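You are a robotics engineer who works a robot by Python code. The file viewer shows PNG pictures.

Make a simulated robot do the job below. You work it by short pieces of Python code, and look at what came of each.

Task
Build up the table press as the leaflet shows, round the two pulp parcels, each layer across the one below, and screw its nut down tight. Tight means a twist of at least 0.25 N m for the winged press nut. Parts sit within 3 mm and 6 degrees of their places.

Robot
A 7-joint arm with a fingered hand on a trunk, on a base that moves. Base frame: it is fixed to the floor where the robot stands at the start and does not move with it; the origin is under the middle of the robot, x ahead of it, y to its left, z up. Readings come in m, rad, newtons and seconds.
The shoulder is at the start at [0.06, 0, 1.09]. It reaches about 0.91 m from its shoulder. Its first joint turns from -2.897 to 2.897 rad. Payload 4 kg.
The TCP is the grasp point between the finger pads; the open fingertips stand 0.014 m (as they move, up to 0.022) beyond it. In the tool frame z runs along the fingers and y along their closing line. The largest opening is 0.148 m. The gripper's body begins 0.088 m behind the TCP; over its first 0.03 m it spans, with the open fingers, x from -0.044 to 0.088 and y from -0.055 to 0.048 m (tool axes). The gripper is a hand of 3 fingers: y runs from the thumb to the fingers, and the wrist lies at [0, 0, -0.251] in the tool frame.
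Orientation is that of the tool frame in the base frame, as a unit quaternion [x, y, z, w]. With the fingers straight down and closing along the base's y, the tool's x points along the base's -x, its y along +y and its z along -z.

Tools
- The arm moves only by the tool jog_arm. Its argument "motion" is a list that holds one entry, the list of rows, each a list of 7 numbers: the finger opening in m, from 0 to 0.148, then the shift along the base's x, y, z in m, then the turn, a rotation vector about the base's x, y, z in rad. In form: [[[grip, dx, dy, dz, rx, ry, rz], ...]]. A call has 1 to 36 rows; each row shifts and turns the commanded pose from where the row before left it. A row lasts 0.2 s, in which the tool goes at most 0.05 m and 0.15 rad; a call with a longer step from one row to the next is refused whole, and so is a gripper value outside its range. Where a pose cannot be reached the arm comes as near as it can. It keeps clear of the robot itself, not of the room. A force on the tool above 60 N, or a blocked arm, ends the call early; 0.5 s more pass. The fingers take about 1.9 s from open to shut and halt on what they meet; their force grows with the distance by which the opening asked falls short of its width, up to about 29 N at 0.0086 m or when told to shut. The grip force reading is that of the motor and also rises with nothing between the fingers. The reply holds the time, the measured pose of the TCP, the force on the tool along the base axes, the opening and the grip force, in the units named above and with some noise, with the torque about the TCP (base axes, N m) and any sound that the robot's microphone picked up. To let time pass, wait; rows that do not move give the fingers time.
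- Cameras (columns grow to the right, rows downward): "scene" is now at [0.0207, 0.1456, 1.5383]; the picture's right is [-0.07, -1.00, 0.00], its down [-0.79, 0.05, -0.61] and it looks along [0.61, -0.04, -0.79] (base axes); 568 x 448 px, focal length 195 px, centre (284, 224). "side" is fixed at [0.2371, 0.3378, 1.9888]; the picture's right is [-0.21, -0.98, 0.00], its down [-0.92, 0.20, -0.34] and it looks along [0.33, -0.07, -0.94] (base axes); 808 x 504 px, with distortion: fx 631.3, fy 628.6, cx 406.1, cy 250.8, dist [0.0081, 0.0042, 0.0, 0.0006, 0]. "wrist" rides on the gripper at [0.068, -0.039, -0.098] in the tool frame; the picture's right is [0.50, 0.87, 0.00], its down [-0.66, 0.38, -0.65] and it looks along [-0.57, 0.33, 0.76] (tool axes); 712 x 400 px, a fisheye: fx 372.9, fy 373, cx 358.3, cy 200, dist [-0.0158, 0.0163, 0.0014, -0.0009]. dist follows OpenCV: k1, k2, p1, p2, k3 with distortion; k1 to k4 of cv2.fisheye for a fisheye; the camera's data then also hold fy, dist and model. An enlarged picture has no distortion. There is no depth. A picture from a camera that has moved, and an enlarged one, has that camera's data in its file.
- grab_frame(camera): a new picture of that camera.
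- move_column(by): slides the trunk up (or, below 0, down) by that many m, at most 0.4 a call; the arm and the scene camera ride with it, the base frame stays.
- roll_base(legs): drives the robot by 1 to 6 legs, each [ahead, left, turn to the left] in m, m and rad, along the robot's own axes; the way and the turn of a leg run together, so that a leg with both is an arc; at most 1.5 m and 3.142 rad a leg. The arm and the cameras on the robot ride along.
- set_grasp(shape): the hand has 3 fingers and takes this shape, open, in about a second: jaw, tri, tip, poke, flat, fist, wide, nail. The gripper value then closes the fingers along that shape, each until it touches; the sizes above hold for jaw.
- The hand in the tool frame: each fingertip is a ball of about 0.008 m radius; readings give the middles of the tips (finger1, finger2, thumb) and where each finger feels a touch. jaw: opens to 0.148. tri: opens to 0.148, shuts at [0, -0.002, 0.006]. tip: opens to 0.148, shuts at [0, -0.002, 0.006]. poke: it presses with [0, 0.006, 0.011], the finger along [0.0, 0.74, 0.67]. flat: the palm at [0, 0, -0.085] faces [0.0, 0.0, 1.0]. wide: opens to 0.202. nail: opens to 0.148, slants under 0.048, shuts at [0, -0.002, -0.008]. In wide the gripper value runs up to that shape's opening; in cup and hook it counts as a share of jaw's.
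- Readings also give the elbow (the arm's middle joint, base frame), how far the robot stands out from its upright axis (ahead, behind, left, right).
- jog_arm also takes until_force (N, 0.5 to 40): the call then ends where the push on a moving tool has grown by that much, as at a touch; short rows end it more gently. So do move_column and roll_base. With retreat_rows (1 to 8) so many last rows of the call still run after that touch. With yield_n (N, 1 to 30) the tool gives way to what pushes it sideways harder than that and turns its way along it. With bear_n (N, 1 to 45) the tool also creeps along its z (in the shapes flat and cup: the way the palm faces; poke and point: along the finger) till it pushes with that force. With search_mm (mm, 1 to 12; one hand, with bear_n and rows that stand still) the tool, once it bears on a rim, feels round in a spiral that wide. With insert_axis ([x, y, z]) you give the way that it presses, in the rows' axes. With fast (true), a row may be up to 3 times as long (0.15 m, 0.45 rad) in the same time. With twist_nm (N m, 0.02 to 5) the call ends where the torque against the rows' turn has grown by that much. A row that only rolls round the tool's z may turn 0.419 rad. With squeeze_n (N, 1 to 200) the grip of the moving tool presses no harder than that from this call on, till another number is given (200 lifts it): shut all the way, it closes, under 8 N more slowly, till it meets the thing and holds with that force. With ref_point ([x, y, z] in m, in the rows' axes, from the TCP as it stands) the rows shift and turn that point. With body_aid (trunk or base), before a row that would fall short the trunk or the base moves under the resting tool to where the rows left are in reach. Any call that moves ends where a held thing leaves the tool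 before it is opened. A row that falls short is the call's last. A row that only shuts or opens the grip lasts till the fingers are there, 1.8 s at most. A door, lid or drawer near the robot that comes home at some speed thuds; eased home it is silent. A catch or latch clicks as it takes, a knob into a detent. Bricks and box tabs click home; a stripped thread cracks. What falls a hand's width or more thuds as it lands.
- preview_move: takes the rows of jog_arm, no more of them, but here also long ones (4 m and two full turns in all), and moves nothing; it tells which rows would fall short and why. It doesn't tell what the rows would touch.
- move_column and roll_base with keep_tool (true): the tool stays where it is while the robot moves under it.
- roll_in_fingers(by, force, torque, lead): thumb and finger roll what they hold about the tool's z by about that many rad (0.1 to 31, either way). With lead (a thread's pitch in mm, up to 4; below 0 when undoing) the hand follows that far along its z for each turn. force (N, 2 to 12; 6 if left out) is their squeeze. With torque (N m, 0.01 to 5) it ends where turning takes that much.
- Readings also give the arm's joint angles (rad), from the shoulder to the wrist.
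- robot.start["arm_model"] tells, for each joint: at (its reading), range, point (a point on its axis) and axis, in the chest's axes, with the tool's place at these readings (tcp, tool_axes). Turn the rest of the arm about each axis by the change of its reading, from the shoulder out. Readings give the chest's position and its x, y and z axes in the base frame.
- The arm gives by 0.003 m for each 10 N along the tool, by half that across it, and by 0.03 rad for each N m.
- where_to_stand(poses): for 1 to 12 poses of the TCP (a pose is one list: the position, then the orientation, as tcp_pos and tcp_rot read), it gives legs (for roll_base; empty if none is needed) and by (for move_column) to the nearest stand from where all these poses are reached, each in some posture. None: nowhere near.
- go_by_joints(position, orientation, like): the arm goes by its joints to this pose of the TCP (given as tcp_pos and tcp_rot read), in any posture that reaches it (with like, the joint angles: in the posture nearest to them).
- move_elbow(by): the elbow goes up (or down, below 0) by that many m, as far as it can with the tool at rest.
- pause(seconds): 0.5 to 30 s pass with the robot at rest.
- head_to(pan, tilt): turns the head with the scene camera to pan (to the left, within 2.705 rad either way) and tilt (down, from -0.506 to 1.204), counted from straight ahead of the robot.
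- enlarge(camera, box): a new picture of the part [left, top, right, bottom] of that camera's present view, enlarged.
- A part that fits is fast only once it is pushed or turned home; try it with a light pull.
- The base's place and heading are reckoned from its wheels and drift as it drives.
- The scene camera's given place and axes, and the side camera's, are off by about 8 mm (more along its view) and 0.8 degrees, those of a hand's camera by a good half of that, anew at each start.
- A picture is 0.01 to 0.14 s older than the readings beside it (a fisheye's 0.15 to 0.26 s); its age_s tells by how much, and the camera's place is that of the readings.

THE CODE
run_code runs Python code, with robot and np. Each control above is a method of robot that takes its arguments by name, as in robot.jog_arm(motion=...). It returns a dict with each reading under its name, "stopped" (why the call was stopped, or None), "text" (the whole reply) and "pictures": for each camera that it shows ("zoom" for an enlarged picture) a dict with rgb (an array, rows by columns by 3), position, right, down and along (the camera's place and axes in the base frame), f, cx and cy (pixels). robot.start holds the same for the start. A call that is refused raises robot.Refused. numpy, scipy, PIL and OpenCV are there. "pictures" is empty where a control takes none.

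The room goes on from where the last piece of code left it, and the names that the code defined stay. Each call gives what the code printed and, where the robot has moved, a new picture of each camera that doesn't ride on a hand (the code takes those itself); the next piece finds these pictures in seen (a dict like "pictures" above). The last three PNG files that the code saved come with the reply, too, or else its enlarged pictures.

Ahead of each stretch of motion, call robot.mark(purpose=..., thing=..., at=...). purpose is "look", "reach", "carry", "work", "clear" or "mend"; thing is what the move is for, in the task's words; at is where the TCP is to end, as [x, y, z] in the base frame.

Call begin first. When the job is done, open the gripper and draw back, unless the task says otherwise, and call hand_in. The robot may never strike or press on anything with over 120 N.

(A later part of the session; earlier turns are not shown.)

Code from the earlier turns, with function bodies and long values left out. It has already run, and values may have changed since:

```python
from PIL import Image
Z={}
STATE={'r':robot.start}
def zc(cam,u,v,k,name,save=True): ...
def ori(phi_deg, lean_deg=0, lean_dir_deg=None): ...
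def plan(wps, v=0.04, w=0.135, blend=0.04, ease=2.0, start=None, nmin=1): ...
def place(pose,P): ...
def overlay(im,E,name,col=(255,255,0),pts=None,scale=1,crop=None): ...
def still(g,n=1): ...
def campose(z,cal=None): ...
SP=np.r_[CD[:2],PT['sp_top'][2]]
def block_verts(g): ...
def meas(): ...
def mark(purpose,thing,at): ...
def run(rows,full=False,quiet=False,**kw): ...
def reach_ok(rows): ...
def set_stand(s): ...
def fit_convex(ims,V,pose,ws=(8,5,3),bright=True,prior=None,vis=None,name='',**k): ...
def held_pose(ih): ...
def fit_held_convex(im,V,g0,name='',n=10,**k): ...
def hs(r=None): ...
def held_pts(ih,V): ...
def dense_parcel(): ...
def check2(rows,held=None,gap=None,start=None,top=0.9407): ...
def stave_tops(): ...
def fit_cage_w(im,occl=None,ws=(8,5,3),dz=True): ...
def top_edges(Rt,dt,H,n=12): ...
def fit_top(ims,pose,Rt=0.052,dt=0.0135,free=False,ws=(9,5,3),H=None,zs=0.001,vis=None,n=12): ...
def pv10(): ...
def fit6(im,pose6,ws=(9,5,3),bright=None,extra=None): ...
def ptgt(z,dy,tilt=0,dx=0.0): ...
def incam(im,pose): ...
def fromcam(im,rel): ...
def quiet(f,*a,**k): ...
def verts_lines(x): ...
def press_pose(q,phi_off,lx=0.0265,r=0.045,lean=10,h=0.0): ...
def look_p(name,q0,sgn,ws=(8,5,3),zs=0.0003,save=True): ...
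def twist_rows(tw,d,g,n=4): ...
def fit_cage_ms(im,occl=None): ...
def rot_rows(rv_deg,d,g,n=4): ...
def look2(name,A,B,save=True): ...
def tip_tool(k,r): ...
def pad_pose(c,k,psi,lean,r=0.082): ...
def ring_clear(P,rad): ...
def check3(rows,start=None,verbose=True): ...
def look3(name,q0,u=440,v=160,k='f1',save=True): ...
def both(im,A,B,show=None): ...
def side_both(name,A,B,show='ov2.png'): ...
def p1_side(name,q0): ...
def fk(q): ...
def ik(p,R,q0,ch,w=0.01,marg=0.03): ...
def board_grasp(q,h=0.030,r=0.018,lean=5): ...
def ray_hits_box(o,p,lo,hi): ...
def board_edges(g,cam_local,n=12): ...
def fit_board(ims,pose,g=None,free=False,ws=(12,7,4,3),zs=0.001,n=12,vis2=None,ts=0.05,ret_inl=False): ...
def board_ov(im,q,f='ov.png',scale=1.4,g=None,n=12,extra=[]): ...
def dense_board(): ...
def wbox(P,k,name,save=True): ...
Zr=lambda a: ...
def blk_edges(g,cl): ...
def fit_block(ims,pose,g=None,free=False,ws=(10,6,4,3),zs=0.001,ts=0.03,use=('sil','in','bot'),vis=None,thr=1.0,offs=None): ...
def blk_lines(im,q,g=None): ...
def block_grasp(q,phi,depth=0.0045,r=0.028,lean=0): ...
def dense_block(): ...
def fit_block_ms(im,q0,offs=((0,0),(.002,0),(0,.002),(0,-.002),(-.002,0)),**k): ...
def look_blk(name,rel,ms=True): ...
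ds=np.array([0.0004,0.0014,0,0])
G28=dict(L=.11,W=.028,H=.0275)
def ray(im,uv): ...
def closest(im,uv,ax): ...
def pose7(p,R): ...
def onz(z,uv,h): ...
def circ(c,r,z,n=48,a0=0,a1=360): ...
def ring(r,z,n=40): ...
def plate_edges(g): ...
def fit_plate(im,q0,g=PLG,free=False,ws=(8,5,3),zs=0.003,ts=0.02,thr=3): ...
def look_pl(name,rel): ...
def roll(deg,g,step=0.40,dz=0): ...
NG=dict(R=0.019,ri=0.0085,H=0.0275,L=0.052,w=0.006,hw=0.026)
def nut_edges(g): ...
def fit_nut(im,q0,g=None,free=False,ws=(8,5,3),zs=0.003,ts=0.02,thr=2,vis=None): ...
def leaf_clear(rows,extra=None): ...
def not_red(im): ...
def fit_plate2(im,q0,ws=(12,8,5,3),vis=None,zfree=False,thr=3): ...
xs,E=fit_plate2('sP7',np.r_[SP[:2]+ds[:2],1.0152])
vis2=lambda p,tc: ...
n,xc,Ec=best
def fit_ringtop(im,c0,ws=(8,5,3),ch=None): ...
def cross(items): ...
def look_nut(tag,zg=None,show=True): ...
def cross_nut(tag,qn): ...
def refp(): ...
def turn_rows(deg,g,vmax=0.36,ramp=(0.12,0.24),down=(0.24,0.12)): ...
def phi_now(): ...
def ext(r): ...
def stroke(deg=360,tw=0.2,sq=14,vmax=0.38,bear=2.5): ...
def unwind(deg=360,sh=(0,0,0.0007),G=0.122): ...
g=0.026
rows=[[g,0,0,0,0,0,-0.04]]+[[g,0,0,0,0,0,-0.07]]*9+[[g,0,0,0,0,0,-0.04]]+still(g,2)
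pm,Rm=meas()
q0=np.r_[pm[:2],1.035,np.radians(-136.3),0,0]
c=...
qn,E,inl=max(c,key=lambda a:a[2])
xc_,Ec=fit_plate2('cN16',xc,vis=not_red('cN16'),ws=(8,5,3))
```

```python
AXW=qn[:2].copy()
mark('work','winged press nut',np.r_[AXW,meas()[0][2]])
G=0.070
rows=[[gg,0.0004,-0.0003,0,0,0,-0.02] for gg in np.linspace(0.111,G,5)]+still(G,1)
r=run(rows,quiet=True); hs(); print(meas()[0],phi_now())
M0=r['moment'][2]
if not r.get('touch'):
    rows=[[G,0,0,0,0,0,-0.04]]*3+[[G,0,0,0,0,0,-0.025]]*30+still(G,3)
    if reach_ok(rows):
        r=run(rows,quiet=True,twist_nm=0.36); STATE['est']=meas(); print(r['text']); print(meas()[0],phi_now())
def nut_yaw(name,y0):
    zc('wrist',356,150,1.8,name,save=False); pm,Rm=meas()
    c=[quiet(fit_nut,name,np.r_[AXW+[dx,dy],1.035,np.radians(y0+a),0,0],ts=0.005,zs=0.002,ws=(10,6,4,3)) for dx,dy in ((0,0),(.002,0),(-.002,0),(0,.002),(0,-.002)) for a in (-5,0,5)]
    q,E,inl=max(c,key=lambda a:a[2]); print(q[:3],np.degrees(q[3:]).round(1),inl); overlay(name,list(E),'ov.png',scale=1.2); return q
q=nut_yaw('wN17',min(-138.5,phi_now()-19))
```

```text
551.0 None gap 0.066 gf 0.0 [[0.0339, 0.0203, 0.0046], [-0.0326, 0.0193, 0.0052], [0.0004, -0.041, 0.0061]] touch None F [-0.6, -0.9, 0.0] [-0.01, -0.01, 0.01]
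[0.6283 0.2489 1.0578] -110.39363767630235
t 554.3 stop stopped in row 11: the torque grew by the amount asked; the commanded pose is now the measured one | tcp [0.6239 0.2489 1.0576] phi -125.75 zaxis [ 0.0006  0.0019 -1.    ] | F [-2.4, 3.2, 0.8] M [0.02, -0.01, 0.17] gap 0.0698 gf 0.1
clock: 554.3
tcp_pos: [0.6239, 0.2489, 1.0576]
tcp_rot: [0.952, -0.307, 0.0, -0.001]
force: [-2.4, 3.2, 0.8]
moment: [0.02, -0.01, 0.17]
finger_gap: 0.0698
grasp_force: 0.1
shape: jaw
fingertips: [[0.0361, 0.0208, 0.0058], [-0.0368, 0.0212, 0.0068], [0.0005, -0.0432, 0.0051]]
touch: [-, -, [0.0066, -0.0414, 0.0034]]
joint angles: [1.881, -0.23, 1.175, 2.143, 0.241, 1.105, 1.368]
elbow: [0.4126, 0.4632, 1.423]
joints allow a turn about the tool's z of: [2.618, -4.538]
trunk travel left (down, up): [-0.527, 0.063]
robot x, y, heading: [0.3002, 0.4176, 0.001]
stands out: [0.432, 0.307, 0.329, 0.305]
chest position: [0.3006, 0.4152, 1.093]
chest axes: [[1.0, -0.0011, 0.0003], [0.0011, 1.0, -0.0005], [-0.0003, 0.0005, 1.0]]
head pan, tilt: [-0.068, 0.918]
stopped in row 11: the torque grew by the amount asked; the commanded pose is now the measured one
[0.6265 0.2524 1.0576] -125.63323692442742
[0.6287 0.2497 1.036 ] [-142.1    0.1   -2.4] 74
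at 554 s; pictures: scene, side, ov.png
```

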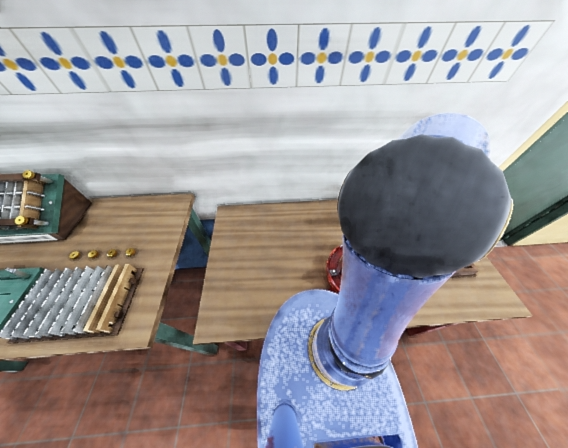

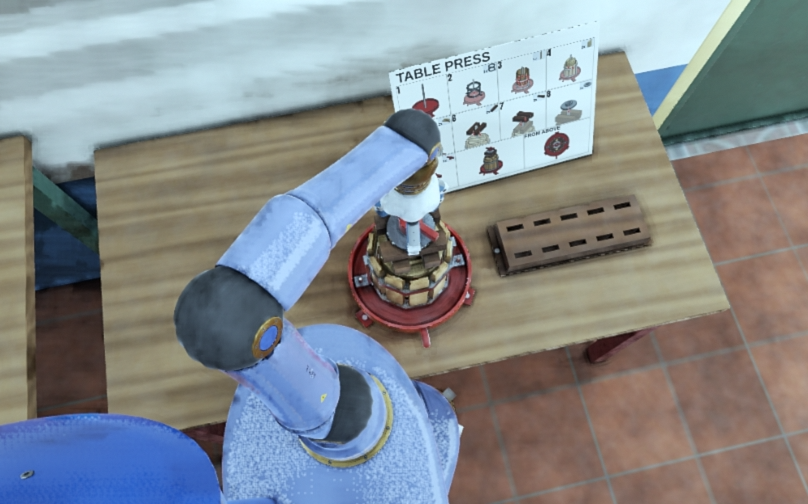

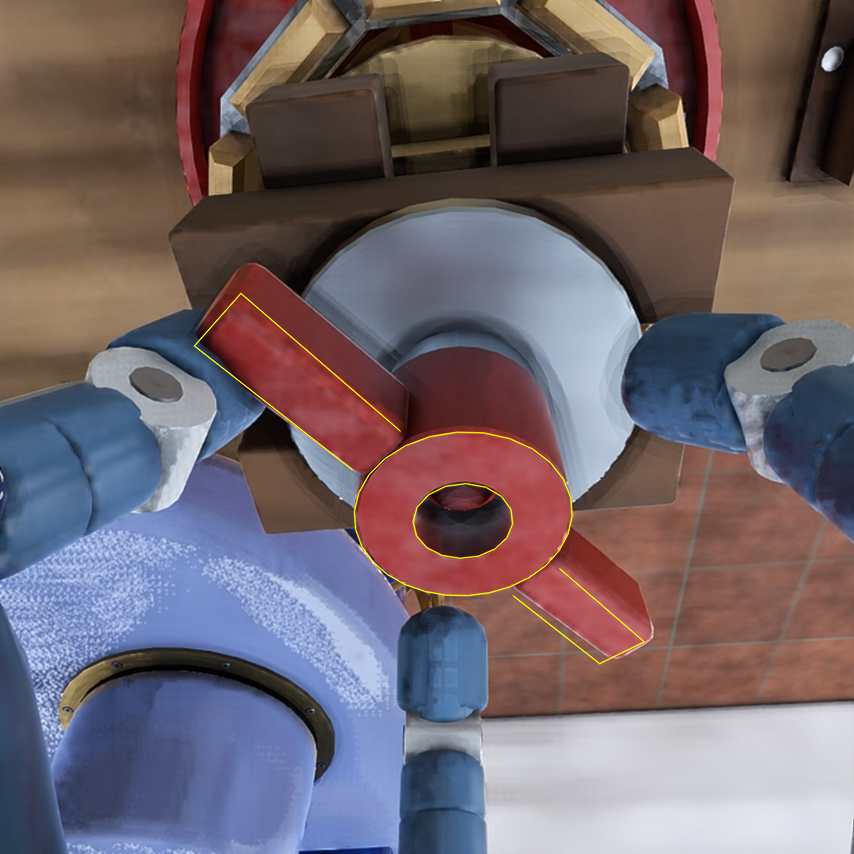

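```python
def twist(r):
    F=np.array(r.get('mean force',r['force'])); d=meas()[0][:2]-AXW
    return r['moment'][2]+d[0]*F[1]-d[1]*F[0]
rows=[[G,0,0,0,0,0,-0.017]]*3+still(G,3)
r=run(rows,quiet=True,twist_nm=0.33); STATE['est']=meas(); hs(); print(ext(r),phi_now(),'twist about the spindle',round(twist(r),3))
q=nut_yaw('wN18',-141)
```

```text
555.9 None gap 0.0697 gf 0.0 [[0.0361, 0.0208, 0.0058], [-0.0368, 0.0212, 0.0068], [0.0005, -0.0432, 0.0051]] touch [None, None, [0.0058, -0.0431, 0.0041]] F [-5.35, 6.29, 1.46] [0.06, -0.02, 0.35]
[] -128.42301437861687 twist about the spindle 0.36
[0.6254 0.2488 1.0334] [-138.4   -0.6    0. ] 74
at 556 s; pictures: scene, side, ov.png
```

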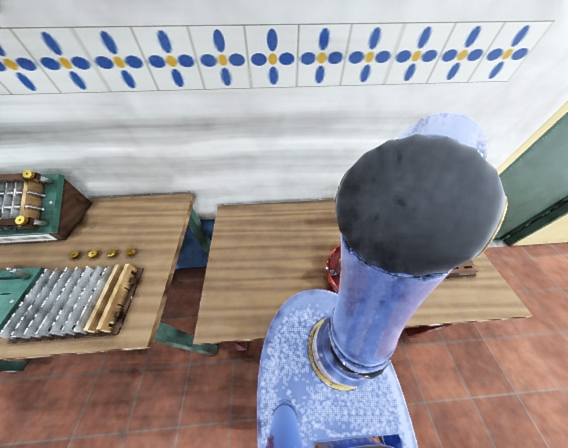

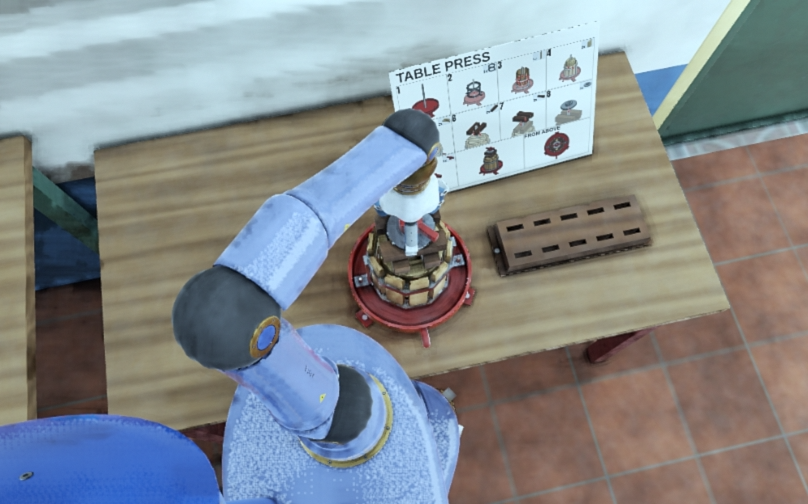

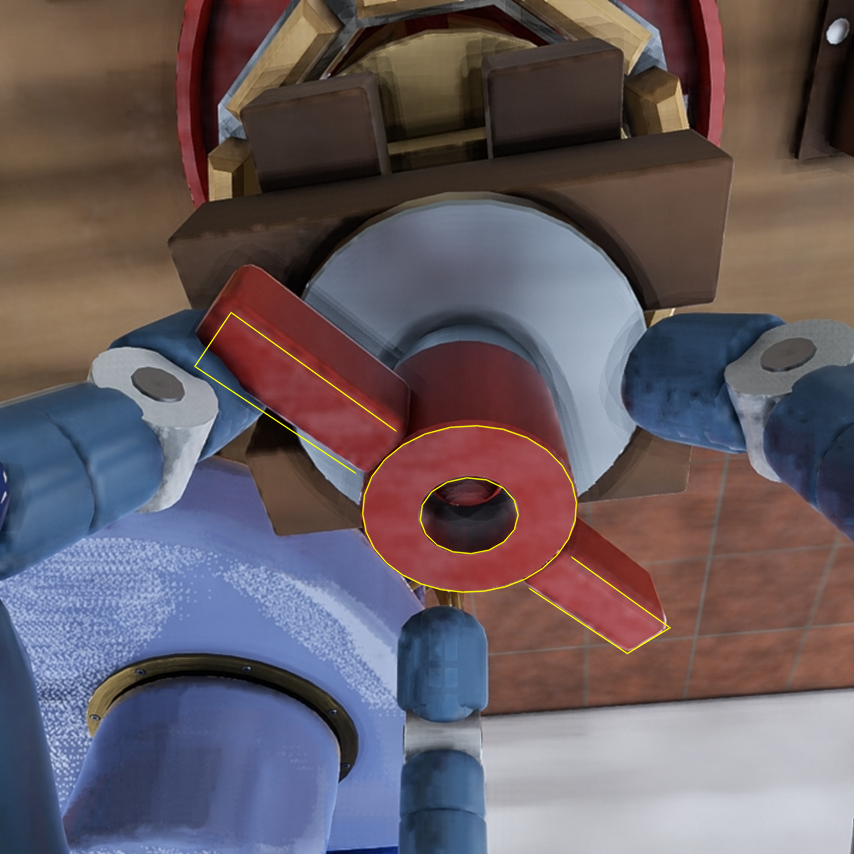

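```python
zc('side',415,230,10,'sT1',save=False)
r=run([[G,0,0,0,0,0,-0.010]]*2+still(G,3),quiet=True,twist_nm=0.2); STATE['est']=meas(); hs(); print(ext(r),phi_now(),'twist about the spindle',round(twist(r),3))
zc('side',415,230,10,'sT2',save=False)
A=Z['sT1']['rgb'].astype(float);B=Z['sT2']['rgb'].astype(float)
Image.fromarray(np.concatenate([Z['sT2']['rgb'],np.clip(128+3*(B-A),0,255).astype(np.uint8)],0)).save('a.png')
```

```text
557.0 None gap 0.0697 gf 0.2 [[0.0361, 0.0208, 0.0058], [-0.0368, 0.0212, 0.0068], [0.0005, -0.0432, 0.0051]] touch [None, None, [0.0056, -0.0429, 0.0028]] F [-5.37, 6.11, 0.85] [0.0, -0.01, 0.36]
[] -129.40347764387582 twist about the spindle 0.369
at 557 s; pictures: scene, side, a.png
```

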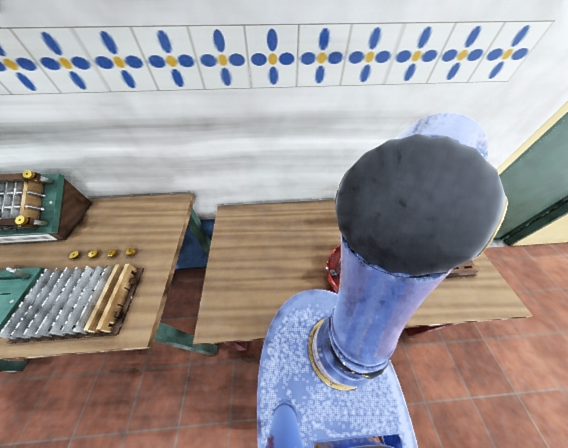

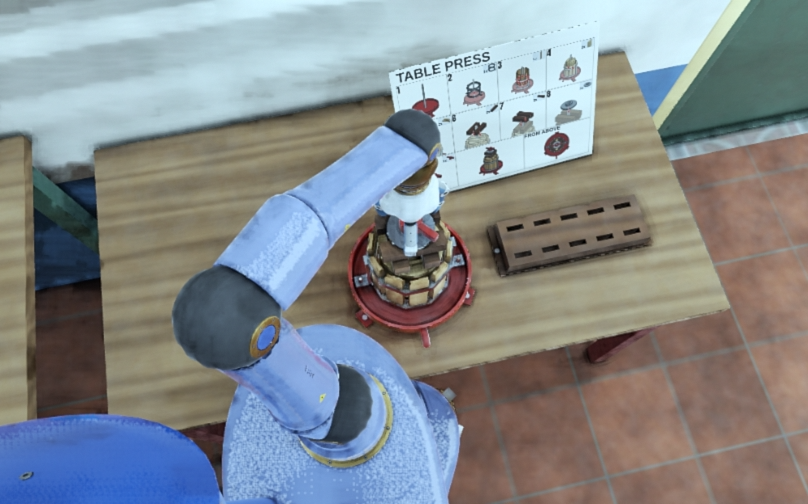

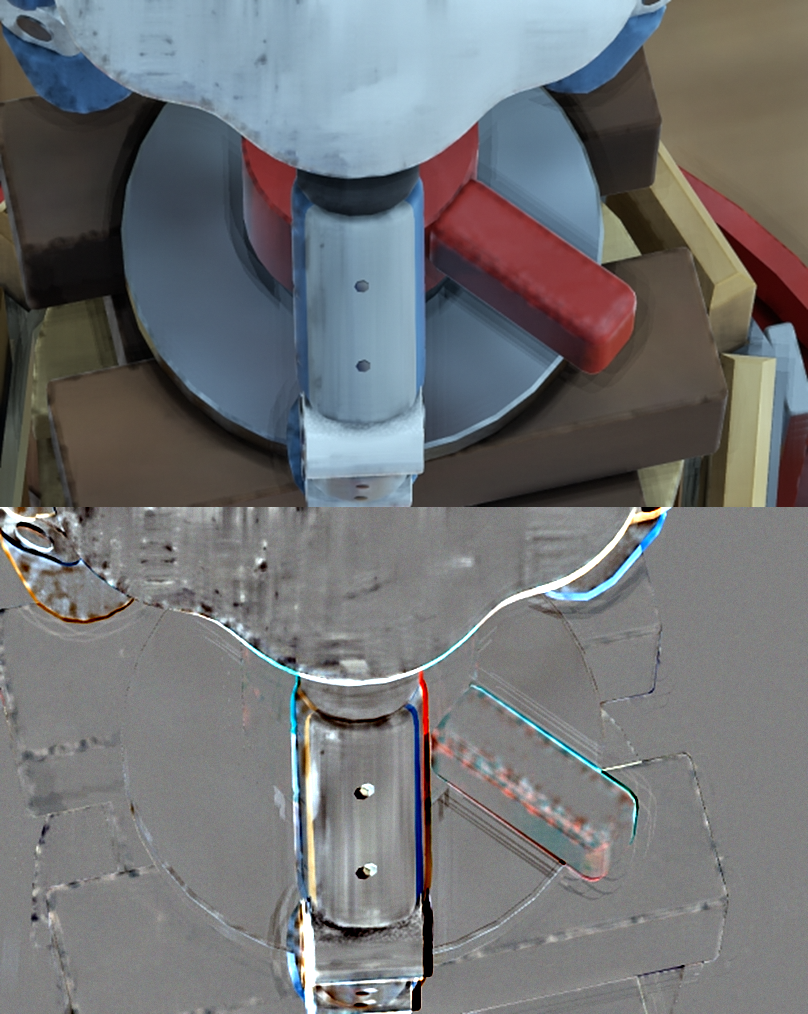

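```python
r=run([[G,0,0,0,0,0,-0.024]]*5+still(G,3),quiet=True,twist_nm=0.14); STATE['est']=meas(); hs(); print(ext(r),phi_now(),'twist about the spindle',round(twist(r),3))
zc('side',415,230,10,'sT3',save=False)
B=Z['sT3']['rgb'].astype(float)
Image.fromarray(np.concatenate([Z['sT3']['rgb'],np.clip(128+3*(B-A),0,255).astype(np.uint8)],0)).save('a.png')
```

```text
t 559.2 stop stopped in row 5: the torque grew by the amount asked; the commanded pose is now the measured one | tcp [0.6222 0.2515 1.0572] phi -135.18 zaxis [-0.0009  0.0134 -0.9999] | F [-2.2, 3.8, 1.4] M [0.03, -0.01, 0.22] gap 0.0687 gf 0.1
559.2 stopped in row 5: the torque grew by the amount asked; the commanded pose is now the measured one gap 0.0687 gf 0.1 [[0.0361, 0.0208, 0.0058], [-0.0368, 0.0212, 0.0068], [0.0005, -0.0432, 0.0051]] touch [None, None, [0.0064, -0.0433, 0.0031]] F [-2.2, 3.8, 1.4] [0.03, -0.01, 0.22]
[] -135.0669219083774 twist about the spindle 0.224
at 559 s; pictures: scene, side, a.png
```

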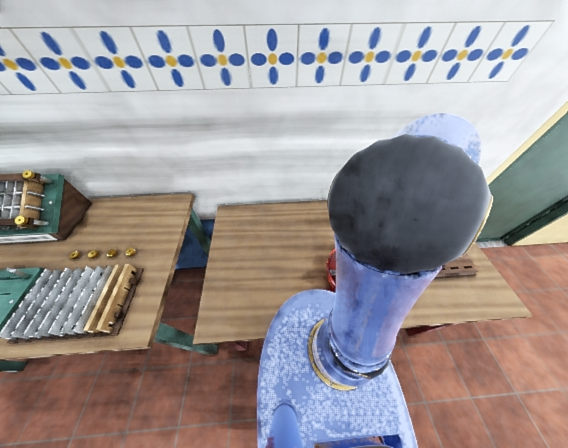

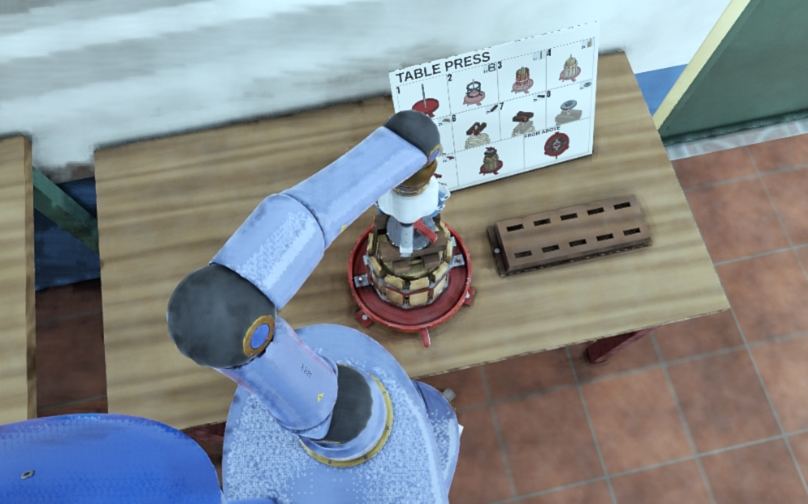

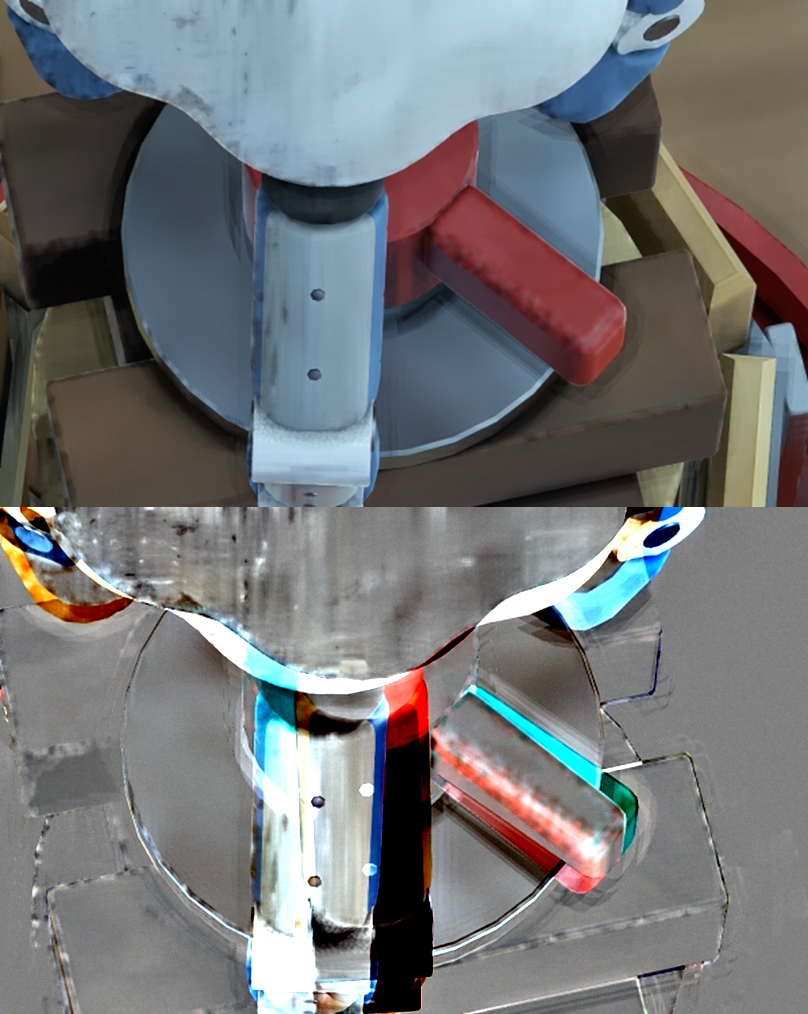

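```python
p,R=meas(); STATE['est']=(p,R); ph=phi_now()
end=np.array([0.64,0.50,1.12])
rows=plan([(p+[0.001,-0.002,0],ori(ph+7),0.074),(p+[0.001,-0.002,0.035],ori(ph+9),0.085),(p+[0.002,0.01,0.075],ori(ph+15),0.10),(end,ori(-80),0.13)],v=[0.01,0.018,0.03,0.04],w=0.07,blend=[0.001,0.01,0.03],ease=1.5)
o=check2(rows,top=1.063); print(o[:8,:2].round(3)); print(np.array(rows)[:5].round(4))
if reach_ok(rows):
    mark('clear','winged press nut',end)
    r=run(rows); hs()
    zc('side',411,236,6,'sF1'); zc('side',415,230,10,'sT4',save=False)
    B2=Z['sT4']['rgb'].astype(float)
    Image.fromarray(np.concatenate([Z['sT4']['rgb'],np.clip(128+3*(B2-B),0,255).astype(np.uint8)],0)).save('a.png')
    zc('scene',372,258,4.5,'cF1')
```

```text
17 rows; least hand-spindle, hand-stack, held-spindle, held-stack [ 0.0218 -0.02    9.      9.    ] at [0 0 0 0]
[[ 0.022 -0.02 ]
 [ 0.023 -0.02 ]
 [ 0.027 -0.017]
 [ 0.032 -0.005]
 [ 0.045  0.014]
 [ 0.06   0.035]
 [ 0.07   0.051]
 [ 0.071  0.053]]
[[ 0.0707  0.0002 -0.0004  0.     -0.0025 -0.0003  0.0227]
 [ 0.0728  0.0005 -0.001   0.     -0.0068 -0.0009  0.0624]
 [ 0.0766  0.0003 -0.0006  0.0082 -0.004  -0.0006  0.0452]
 [ 0.0821  0.      0.      0.0176  0.      0.      0.0176]
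 [ 0.0898  0.0003  0.0038  0.0218  0.      0.      0.0423]]
t 563.1 stop None | tcp [0.638  0.4951 1.12  ] phi -80.60 zaxis [ 0.0025 -0.0058 -1.    ] | F [-0.3, 0.7, -0.5] M [-0.01, -0.03, 0.0] gap 0.1301 gf 0.1
563.1 None gap 0.1301 gf 0.1 [[0.0638, 0.0371, 0.0062], [-0.0631, 0.0363, 0.0059], [0.0003, -0.0729, 0.0061]] touch None F [-0.3, 0.7, -0.5] [-0.01, -0.03, 0.0]
at 563 s; pictures: scene, side, sF1.png, a.png, cF1.png
```

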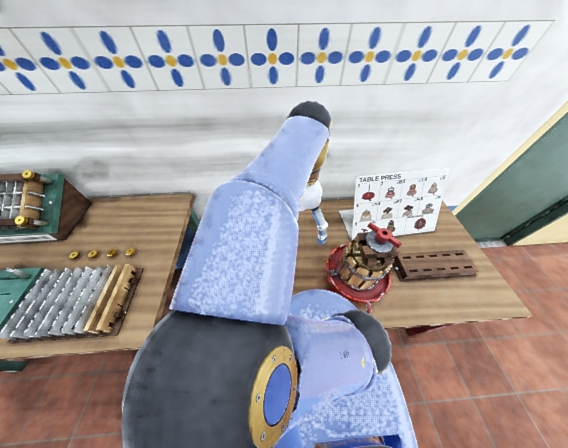

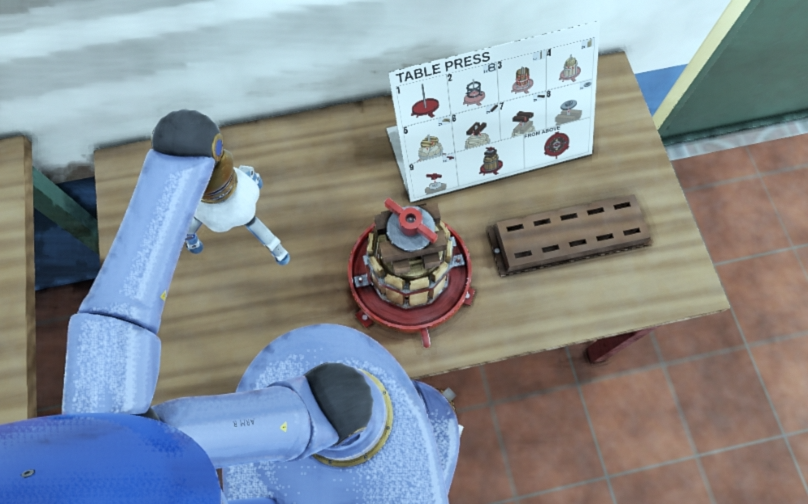

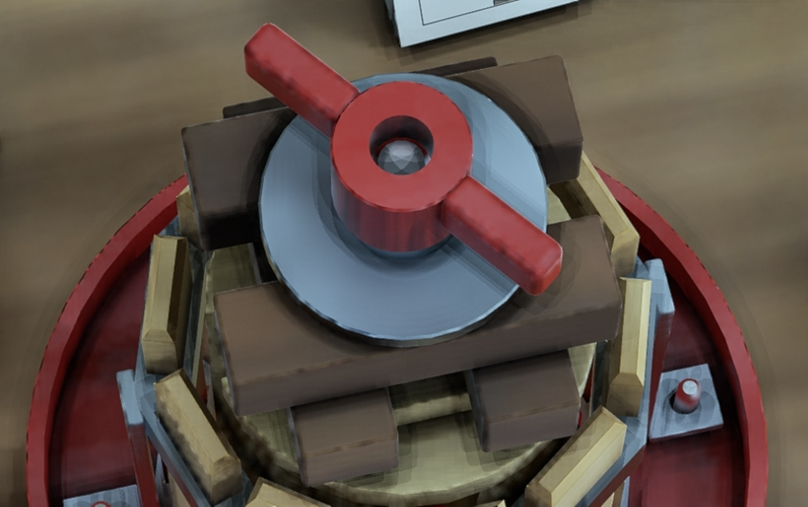

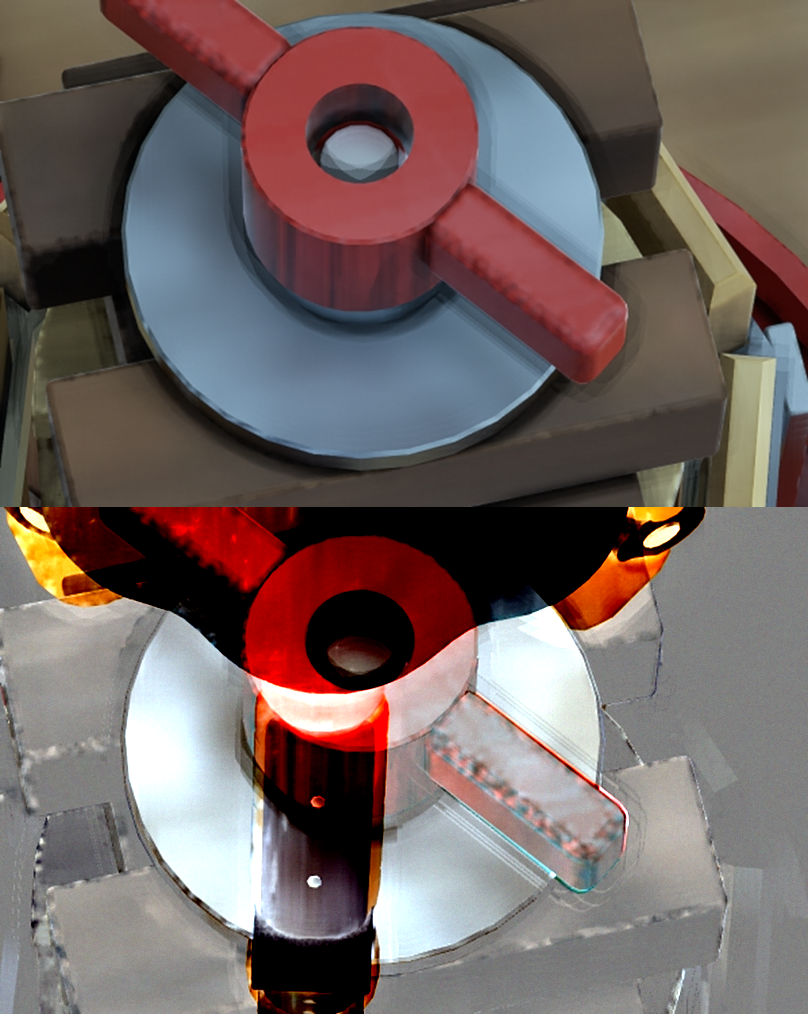

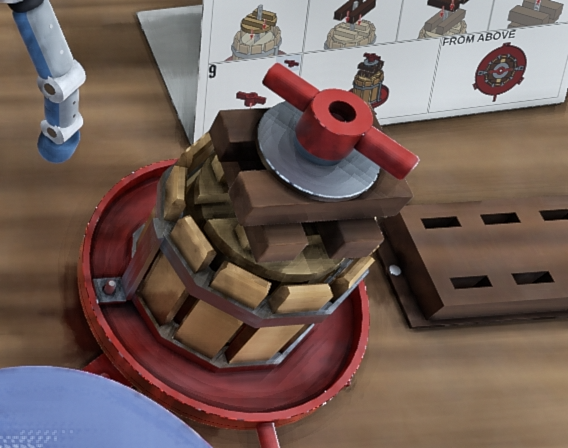

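```python
r=robot.pause(seconds=5); STATE['r']=r; print(ext(r))
zc('side',415,230,10,'sT5',save=False); B3=Z['sT5']['rgb'].astype(float)
zc('side',411,232,7,'sP9',save=False)
D=np.clip(128+2*(Z['sP9']['rgb'].astype(float)-Z['sP7']['rgb'].astype(float)),0,255).astype(np.uint8)
Image.fromarray(np.concatenate([np.clip(128+3*(B3-B2),0,255).astype(np.uint8),D],0)).save('a.png')
zc('side',411,270,4.2,'sF2')
zc('side',520,150,5,'sF3')
x,E=fit_plate2('sP9',xs,vis=not_red('sP9'),ws=(5,3)); print('plate moved',x-xs)
q,E,_=fit_nut('sP9',np.r_[SP[:2]+ds[:2],1.0352,np.radians(36),0,0],zs=0.00001,ts=0.0001); print('nut - spindle',q[:2]-SP[:2]-ds[:2])
```

```text
[]
sP9 plate [0.6263 0.2503 1.0152] n 83 inl 60
plate moved [-0.0008  0.0004  0.    ]
sP9 nut [0.6272 0.2507 1.0352] [37.68  0.   -0.  ]  n 99 inl 72
nut - spindle [-0.0007 -0.0006]
at 568 s; pictures: scene, side, a.png, sF2.png, sF3.png
```

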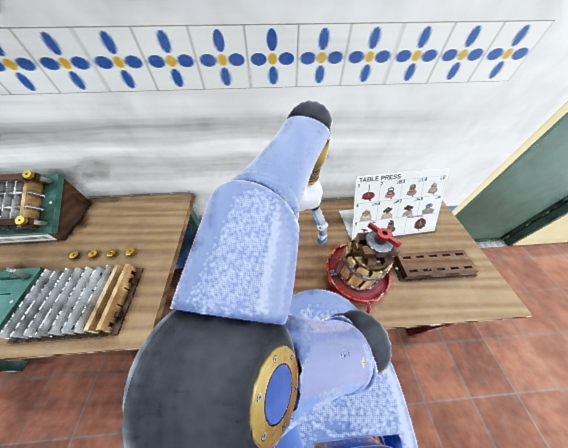

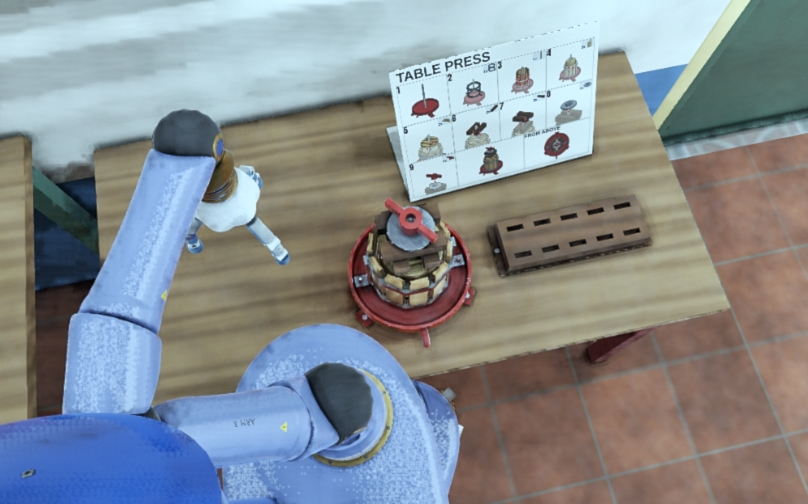

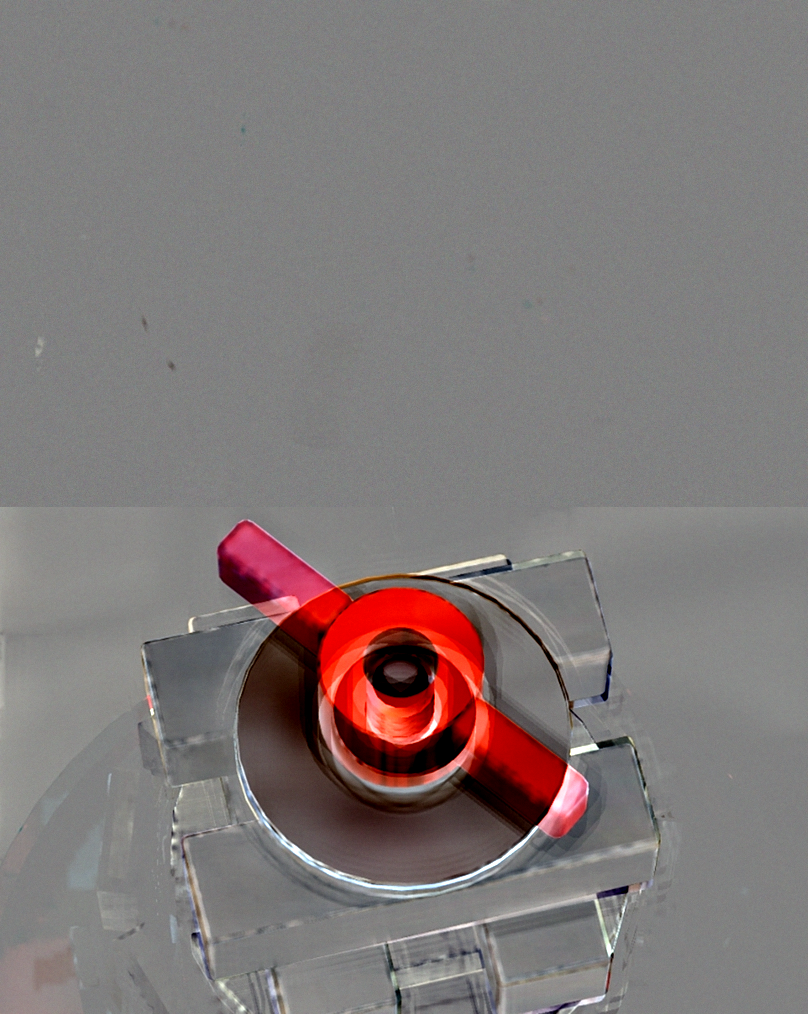

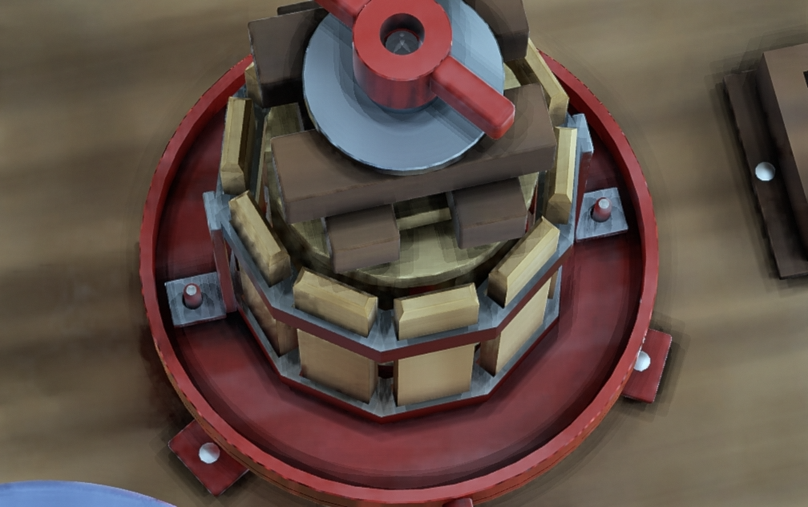

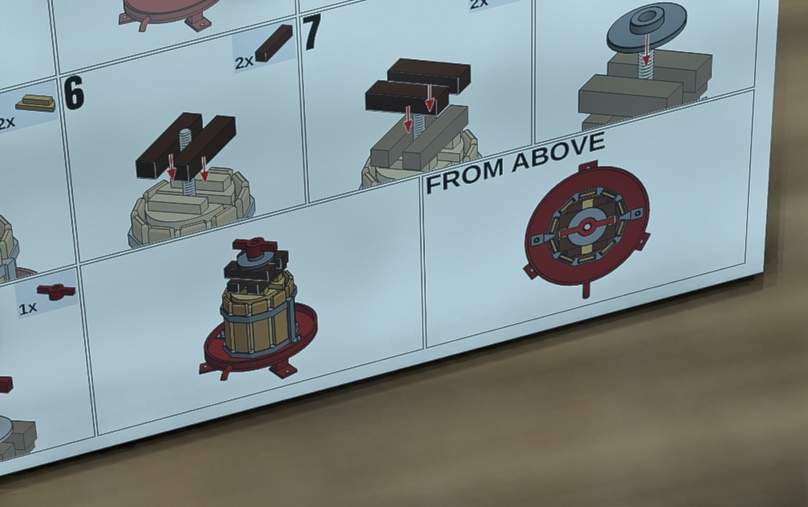

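```python
zc('side',411,238,7,'sP10',save=False)
L=[]; c0=SP[:2]+ds[:2]
def top_rect(q): V=place(q,block_verts(G28)); T=V[np.argsort(V[:,2])[4:]]; m=T.mean(0); T=T[np.argsort(np.arctan2(T[:,1]-m[1],T[:,0]-m[0]))]; return [T[[i,(i+1)%4]] for i in range(4)]
for s in (1,-1):
    L+=top_rect(np.r_[c0+[s*0.0248,0],0.9865,np.radians(90.7)])+top_rect(np.r_[c0+[0,s*0.026],0.9587,np.radians(0.7)])
overlay('sP10',L,'ov.png',scale=1.8)
print('mm per px in the overlay',1000*np.linalg.norm(campose(Z['sP10'])[1]-np.r_[c0,1.0])/Z['sP10']['f']/1.8)
```

```text
mm per px in the overlay 0.13387992041547891
at 568 s; pictures: ov.png
```

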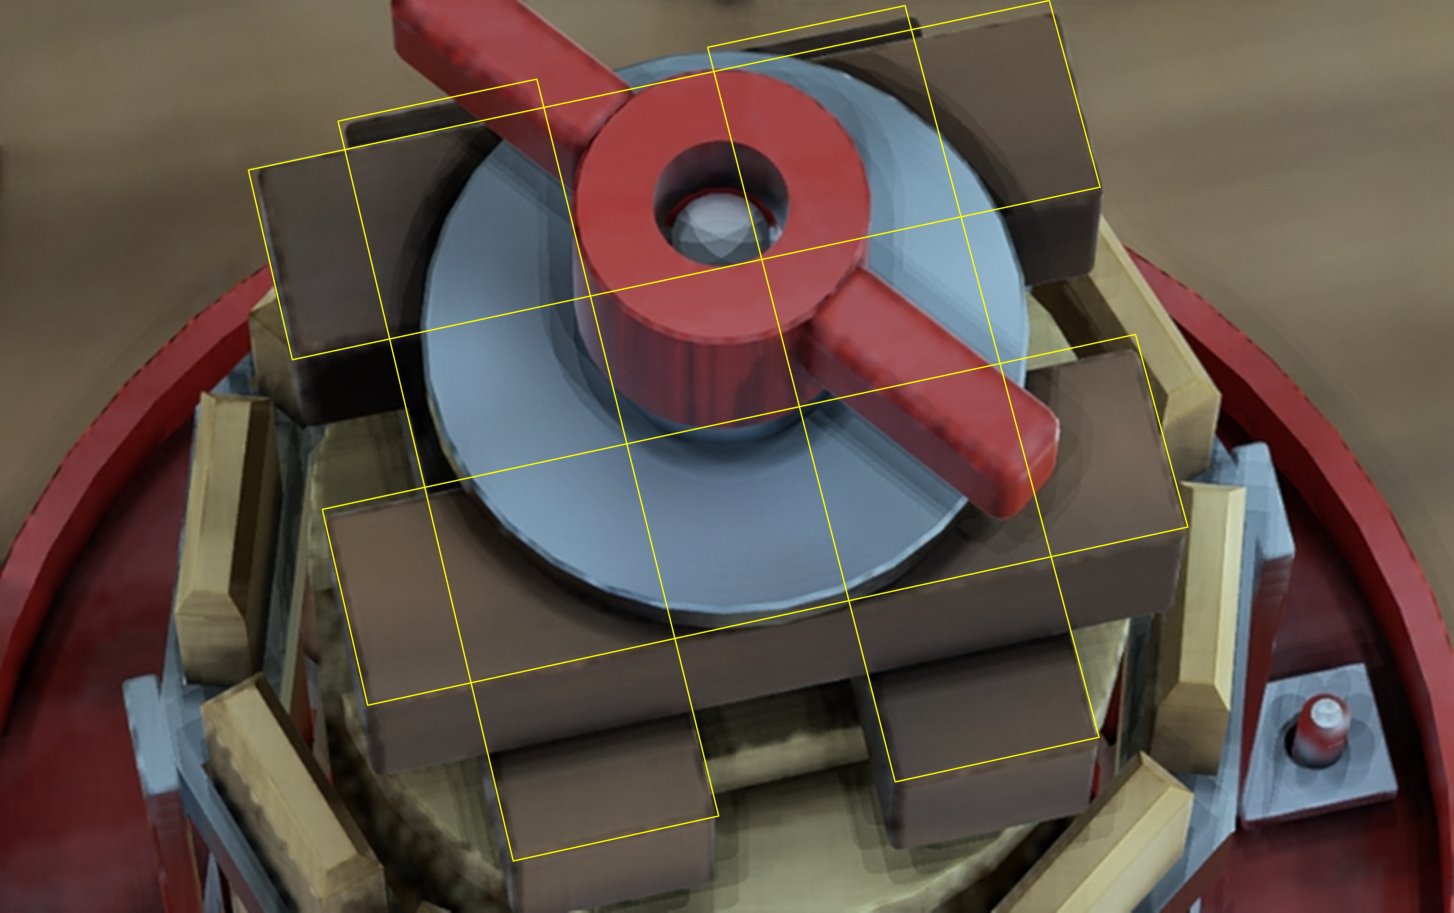

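Request:
hand_in()

```text
Handed in.
```

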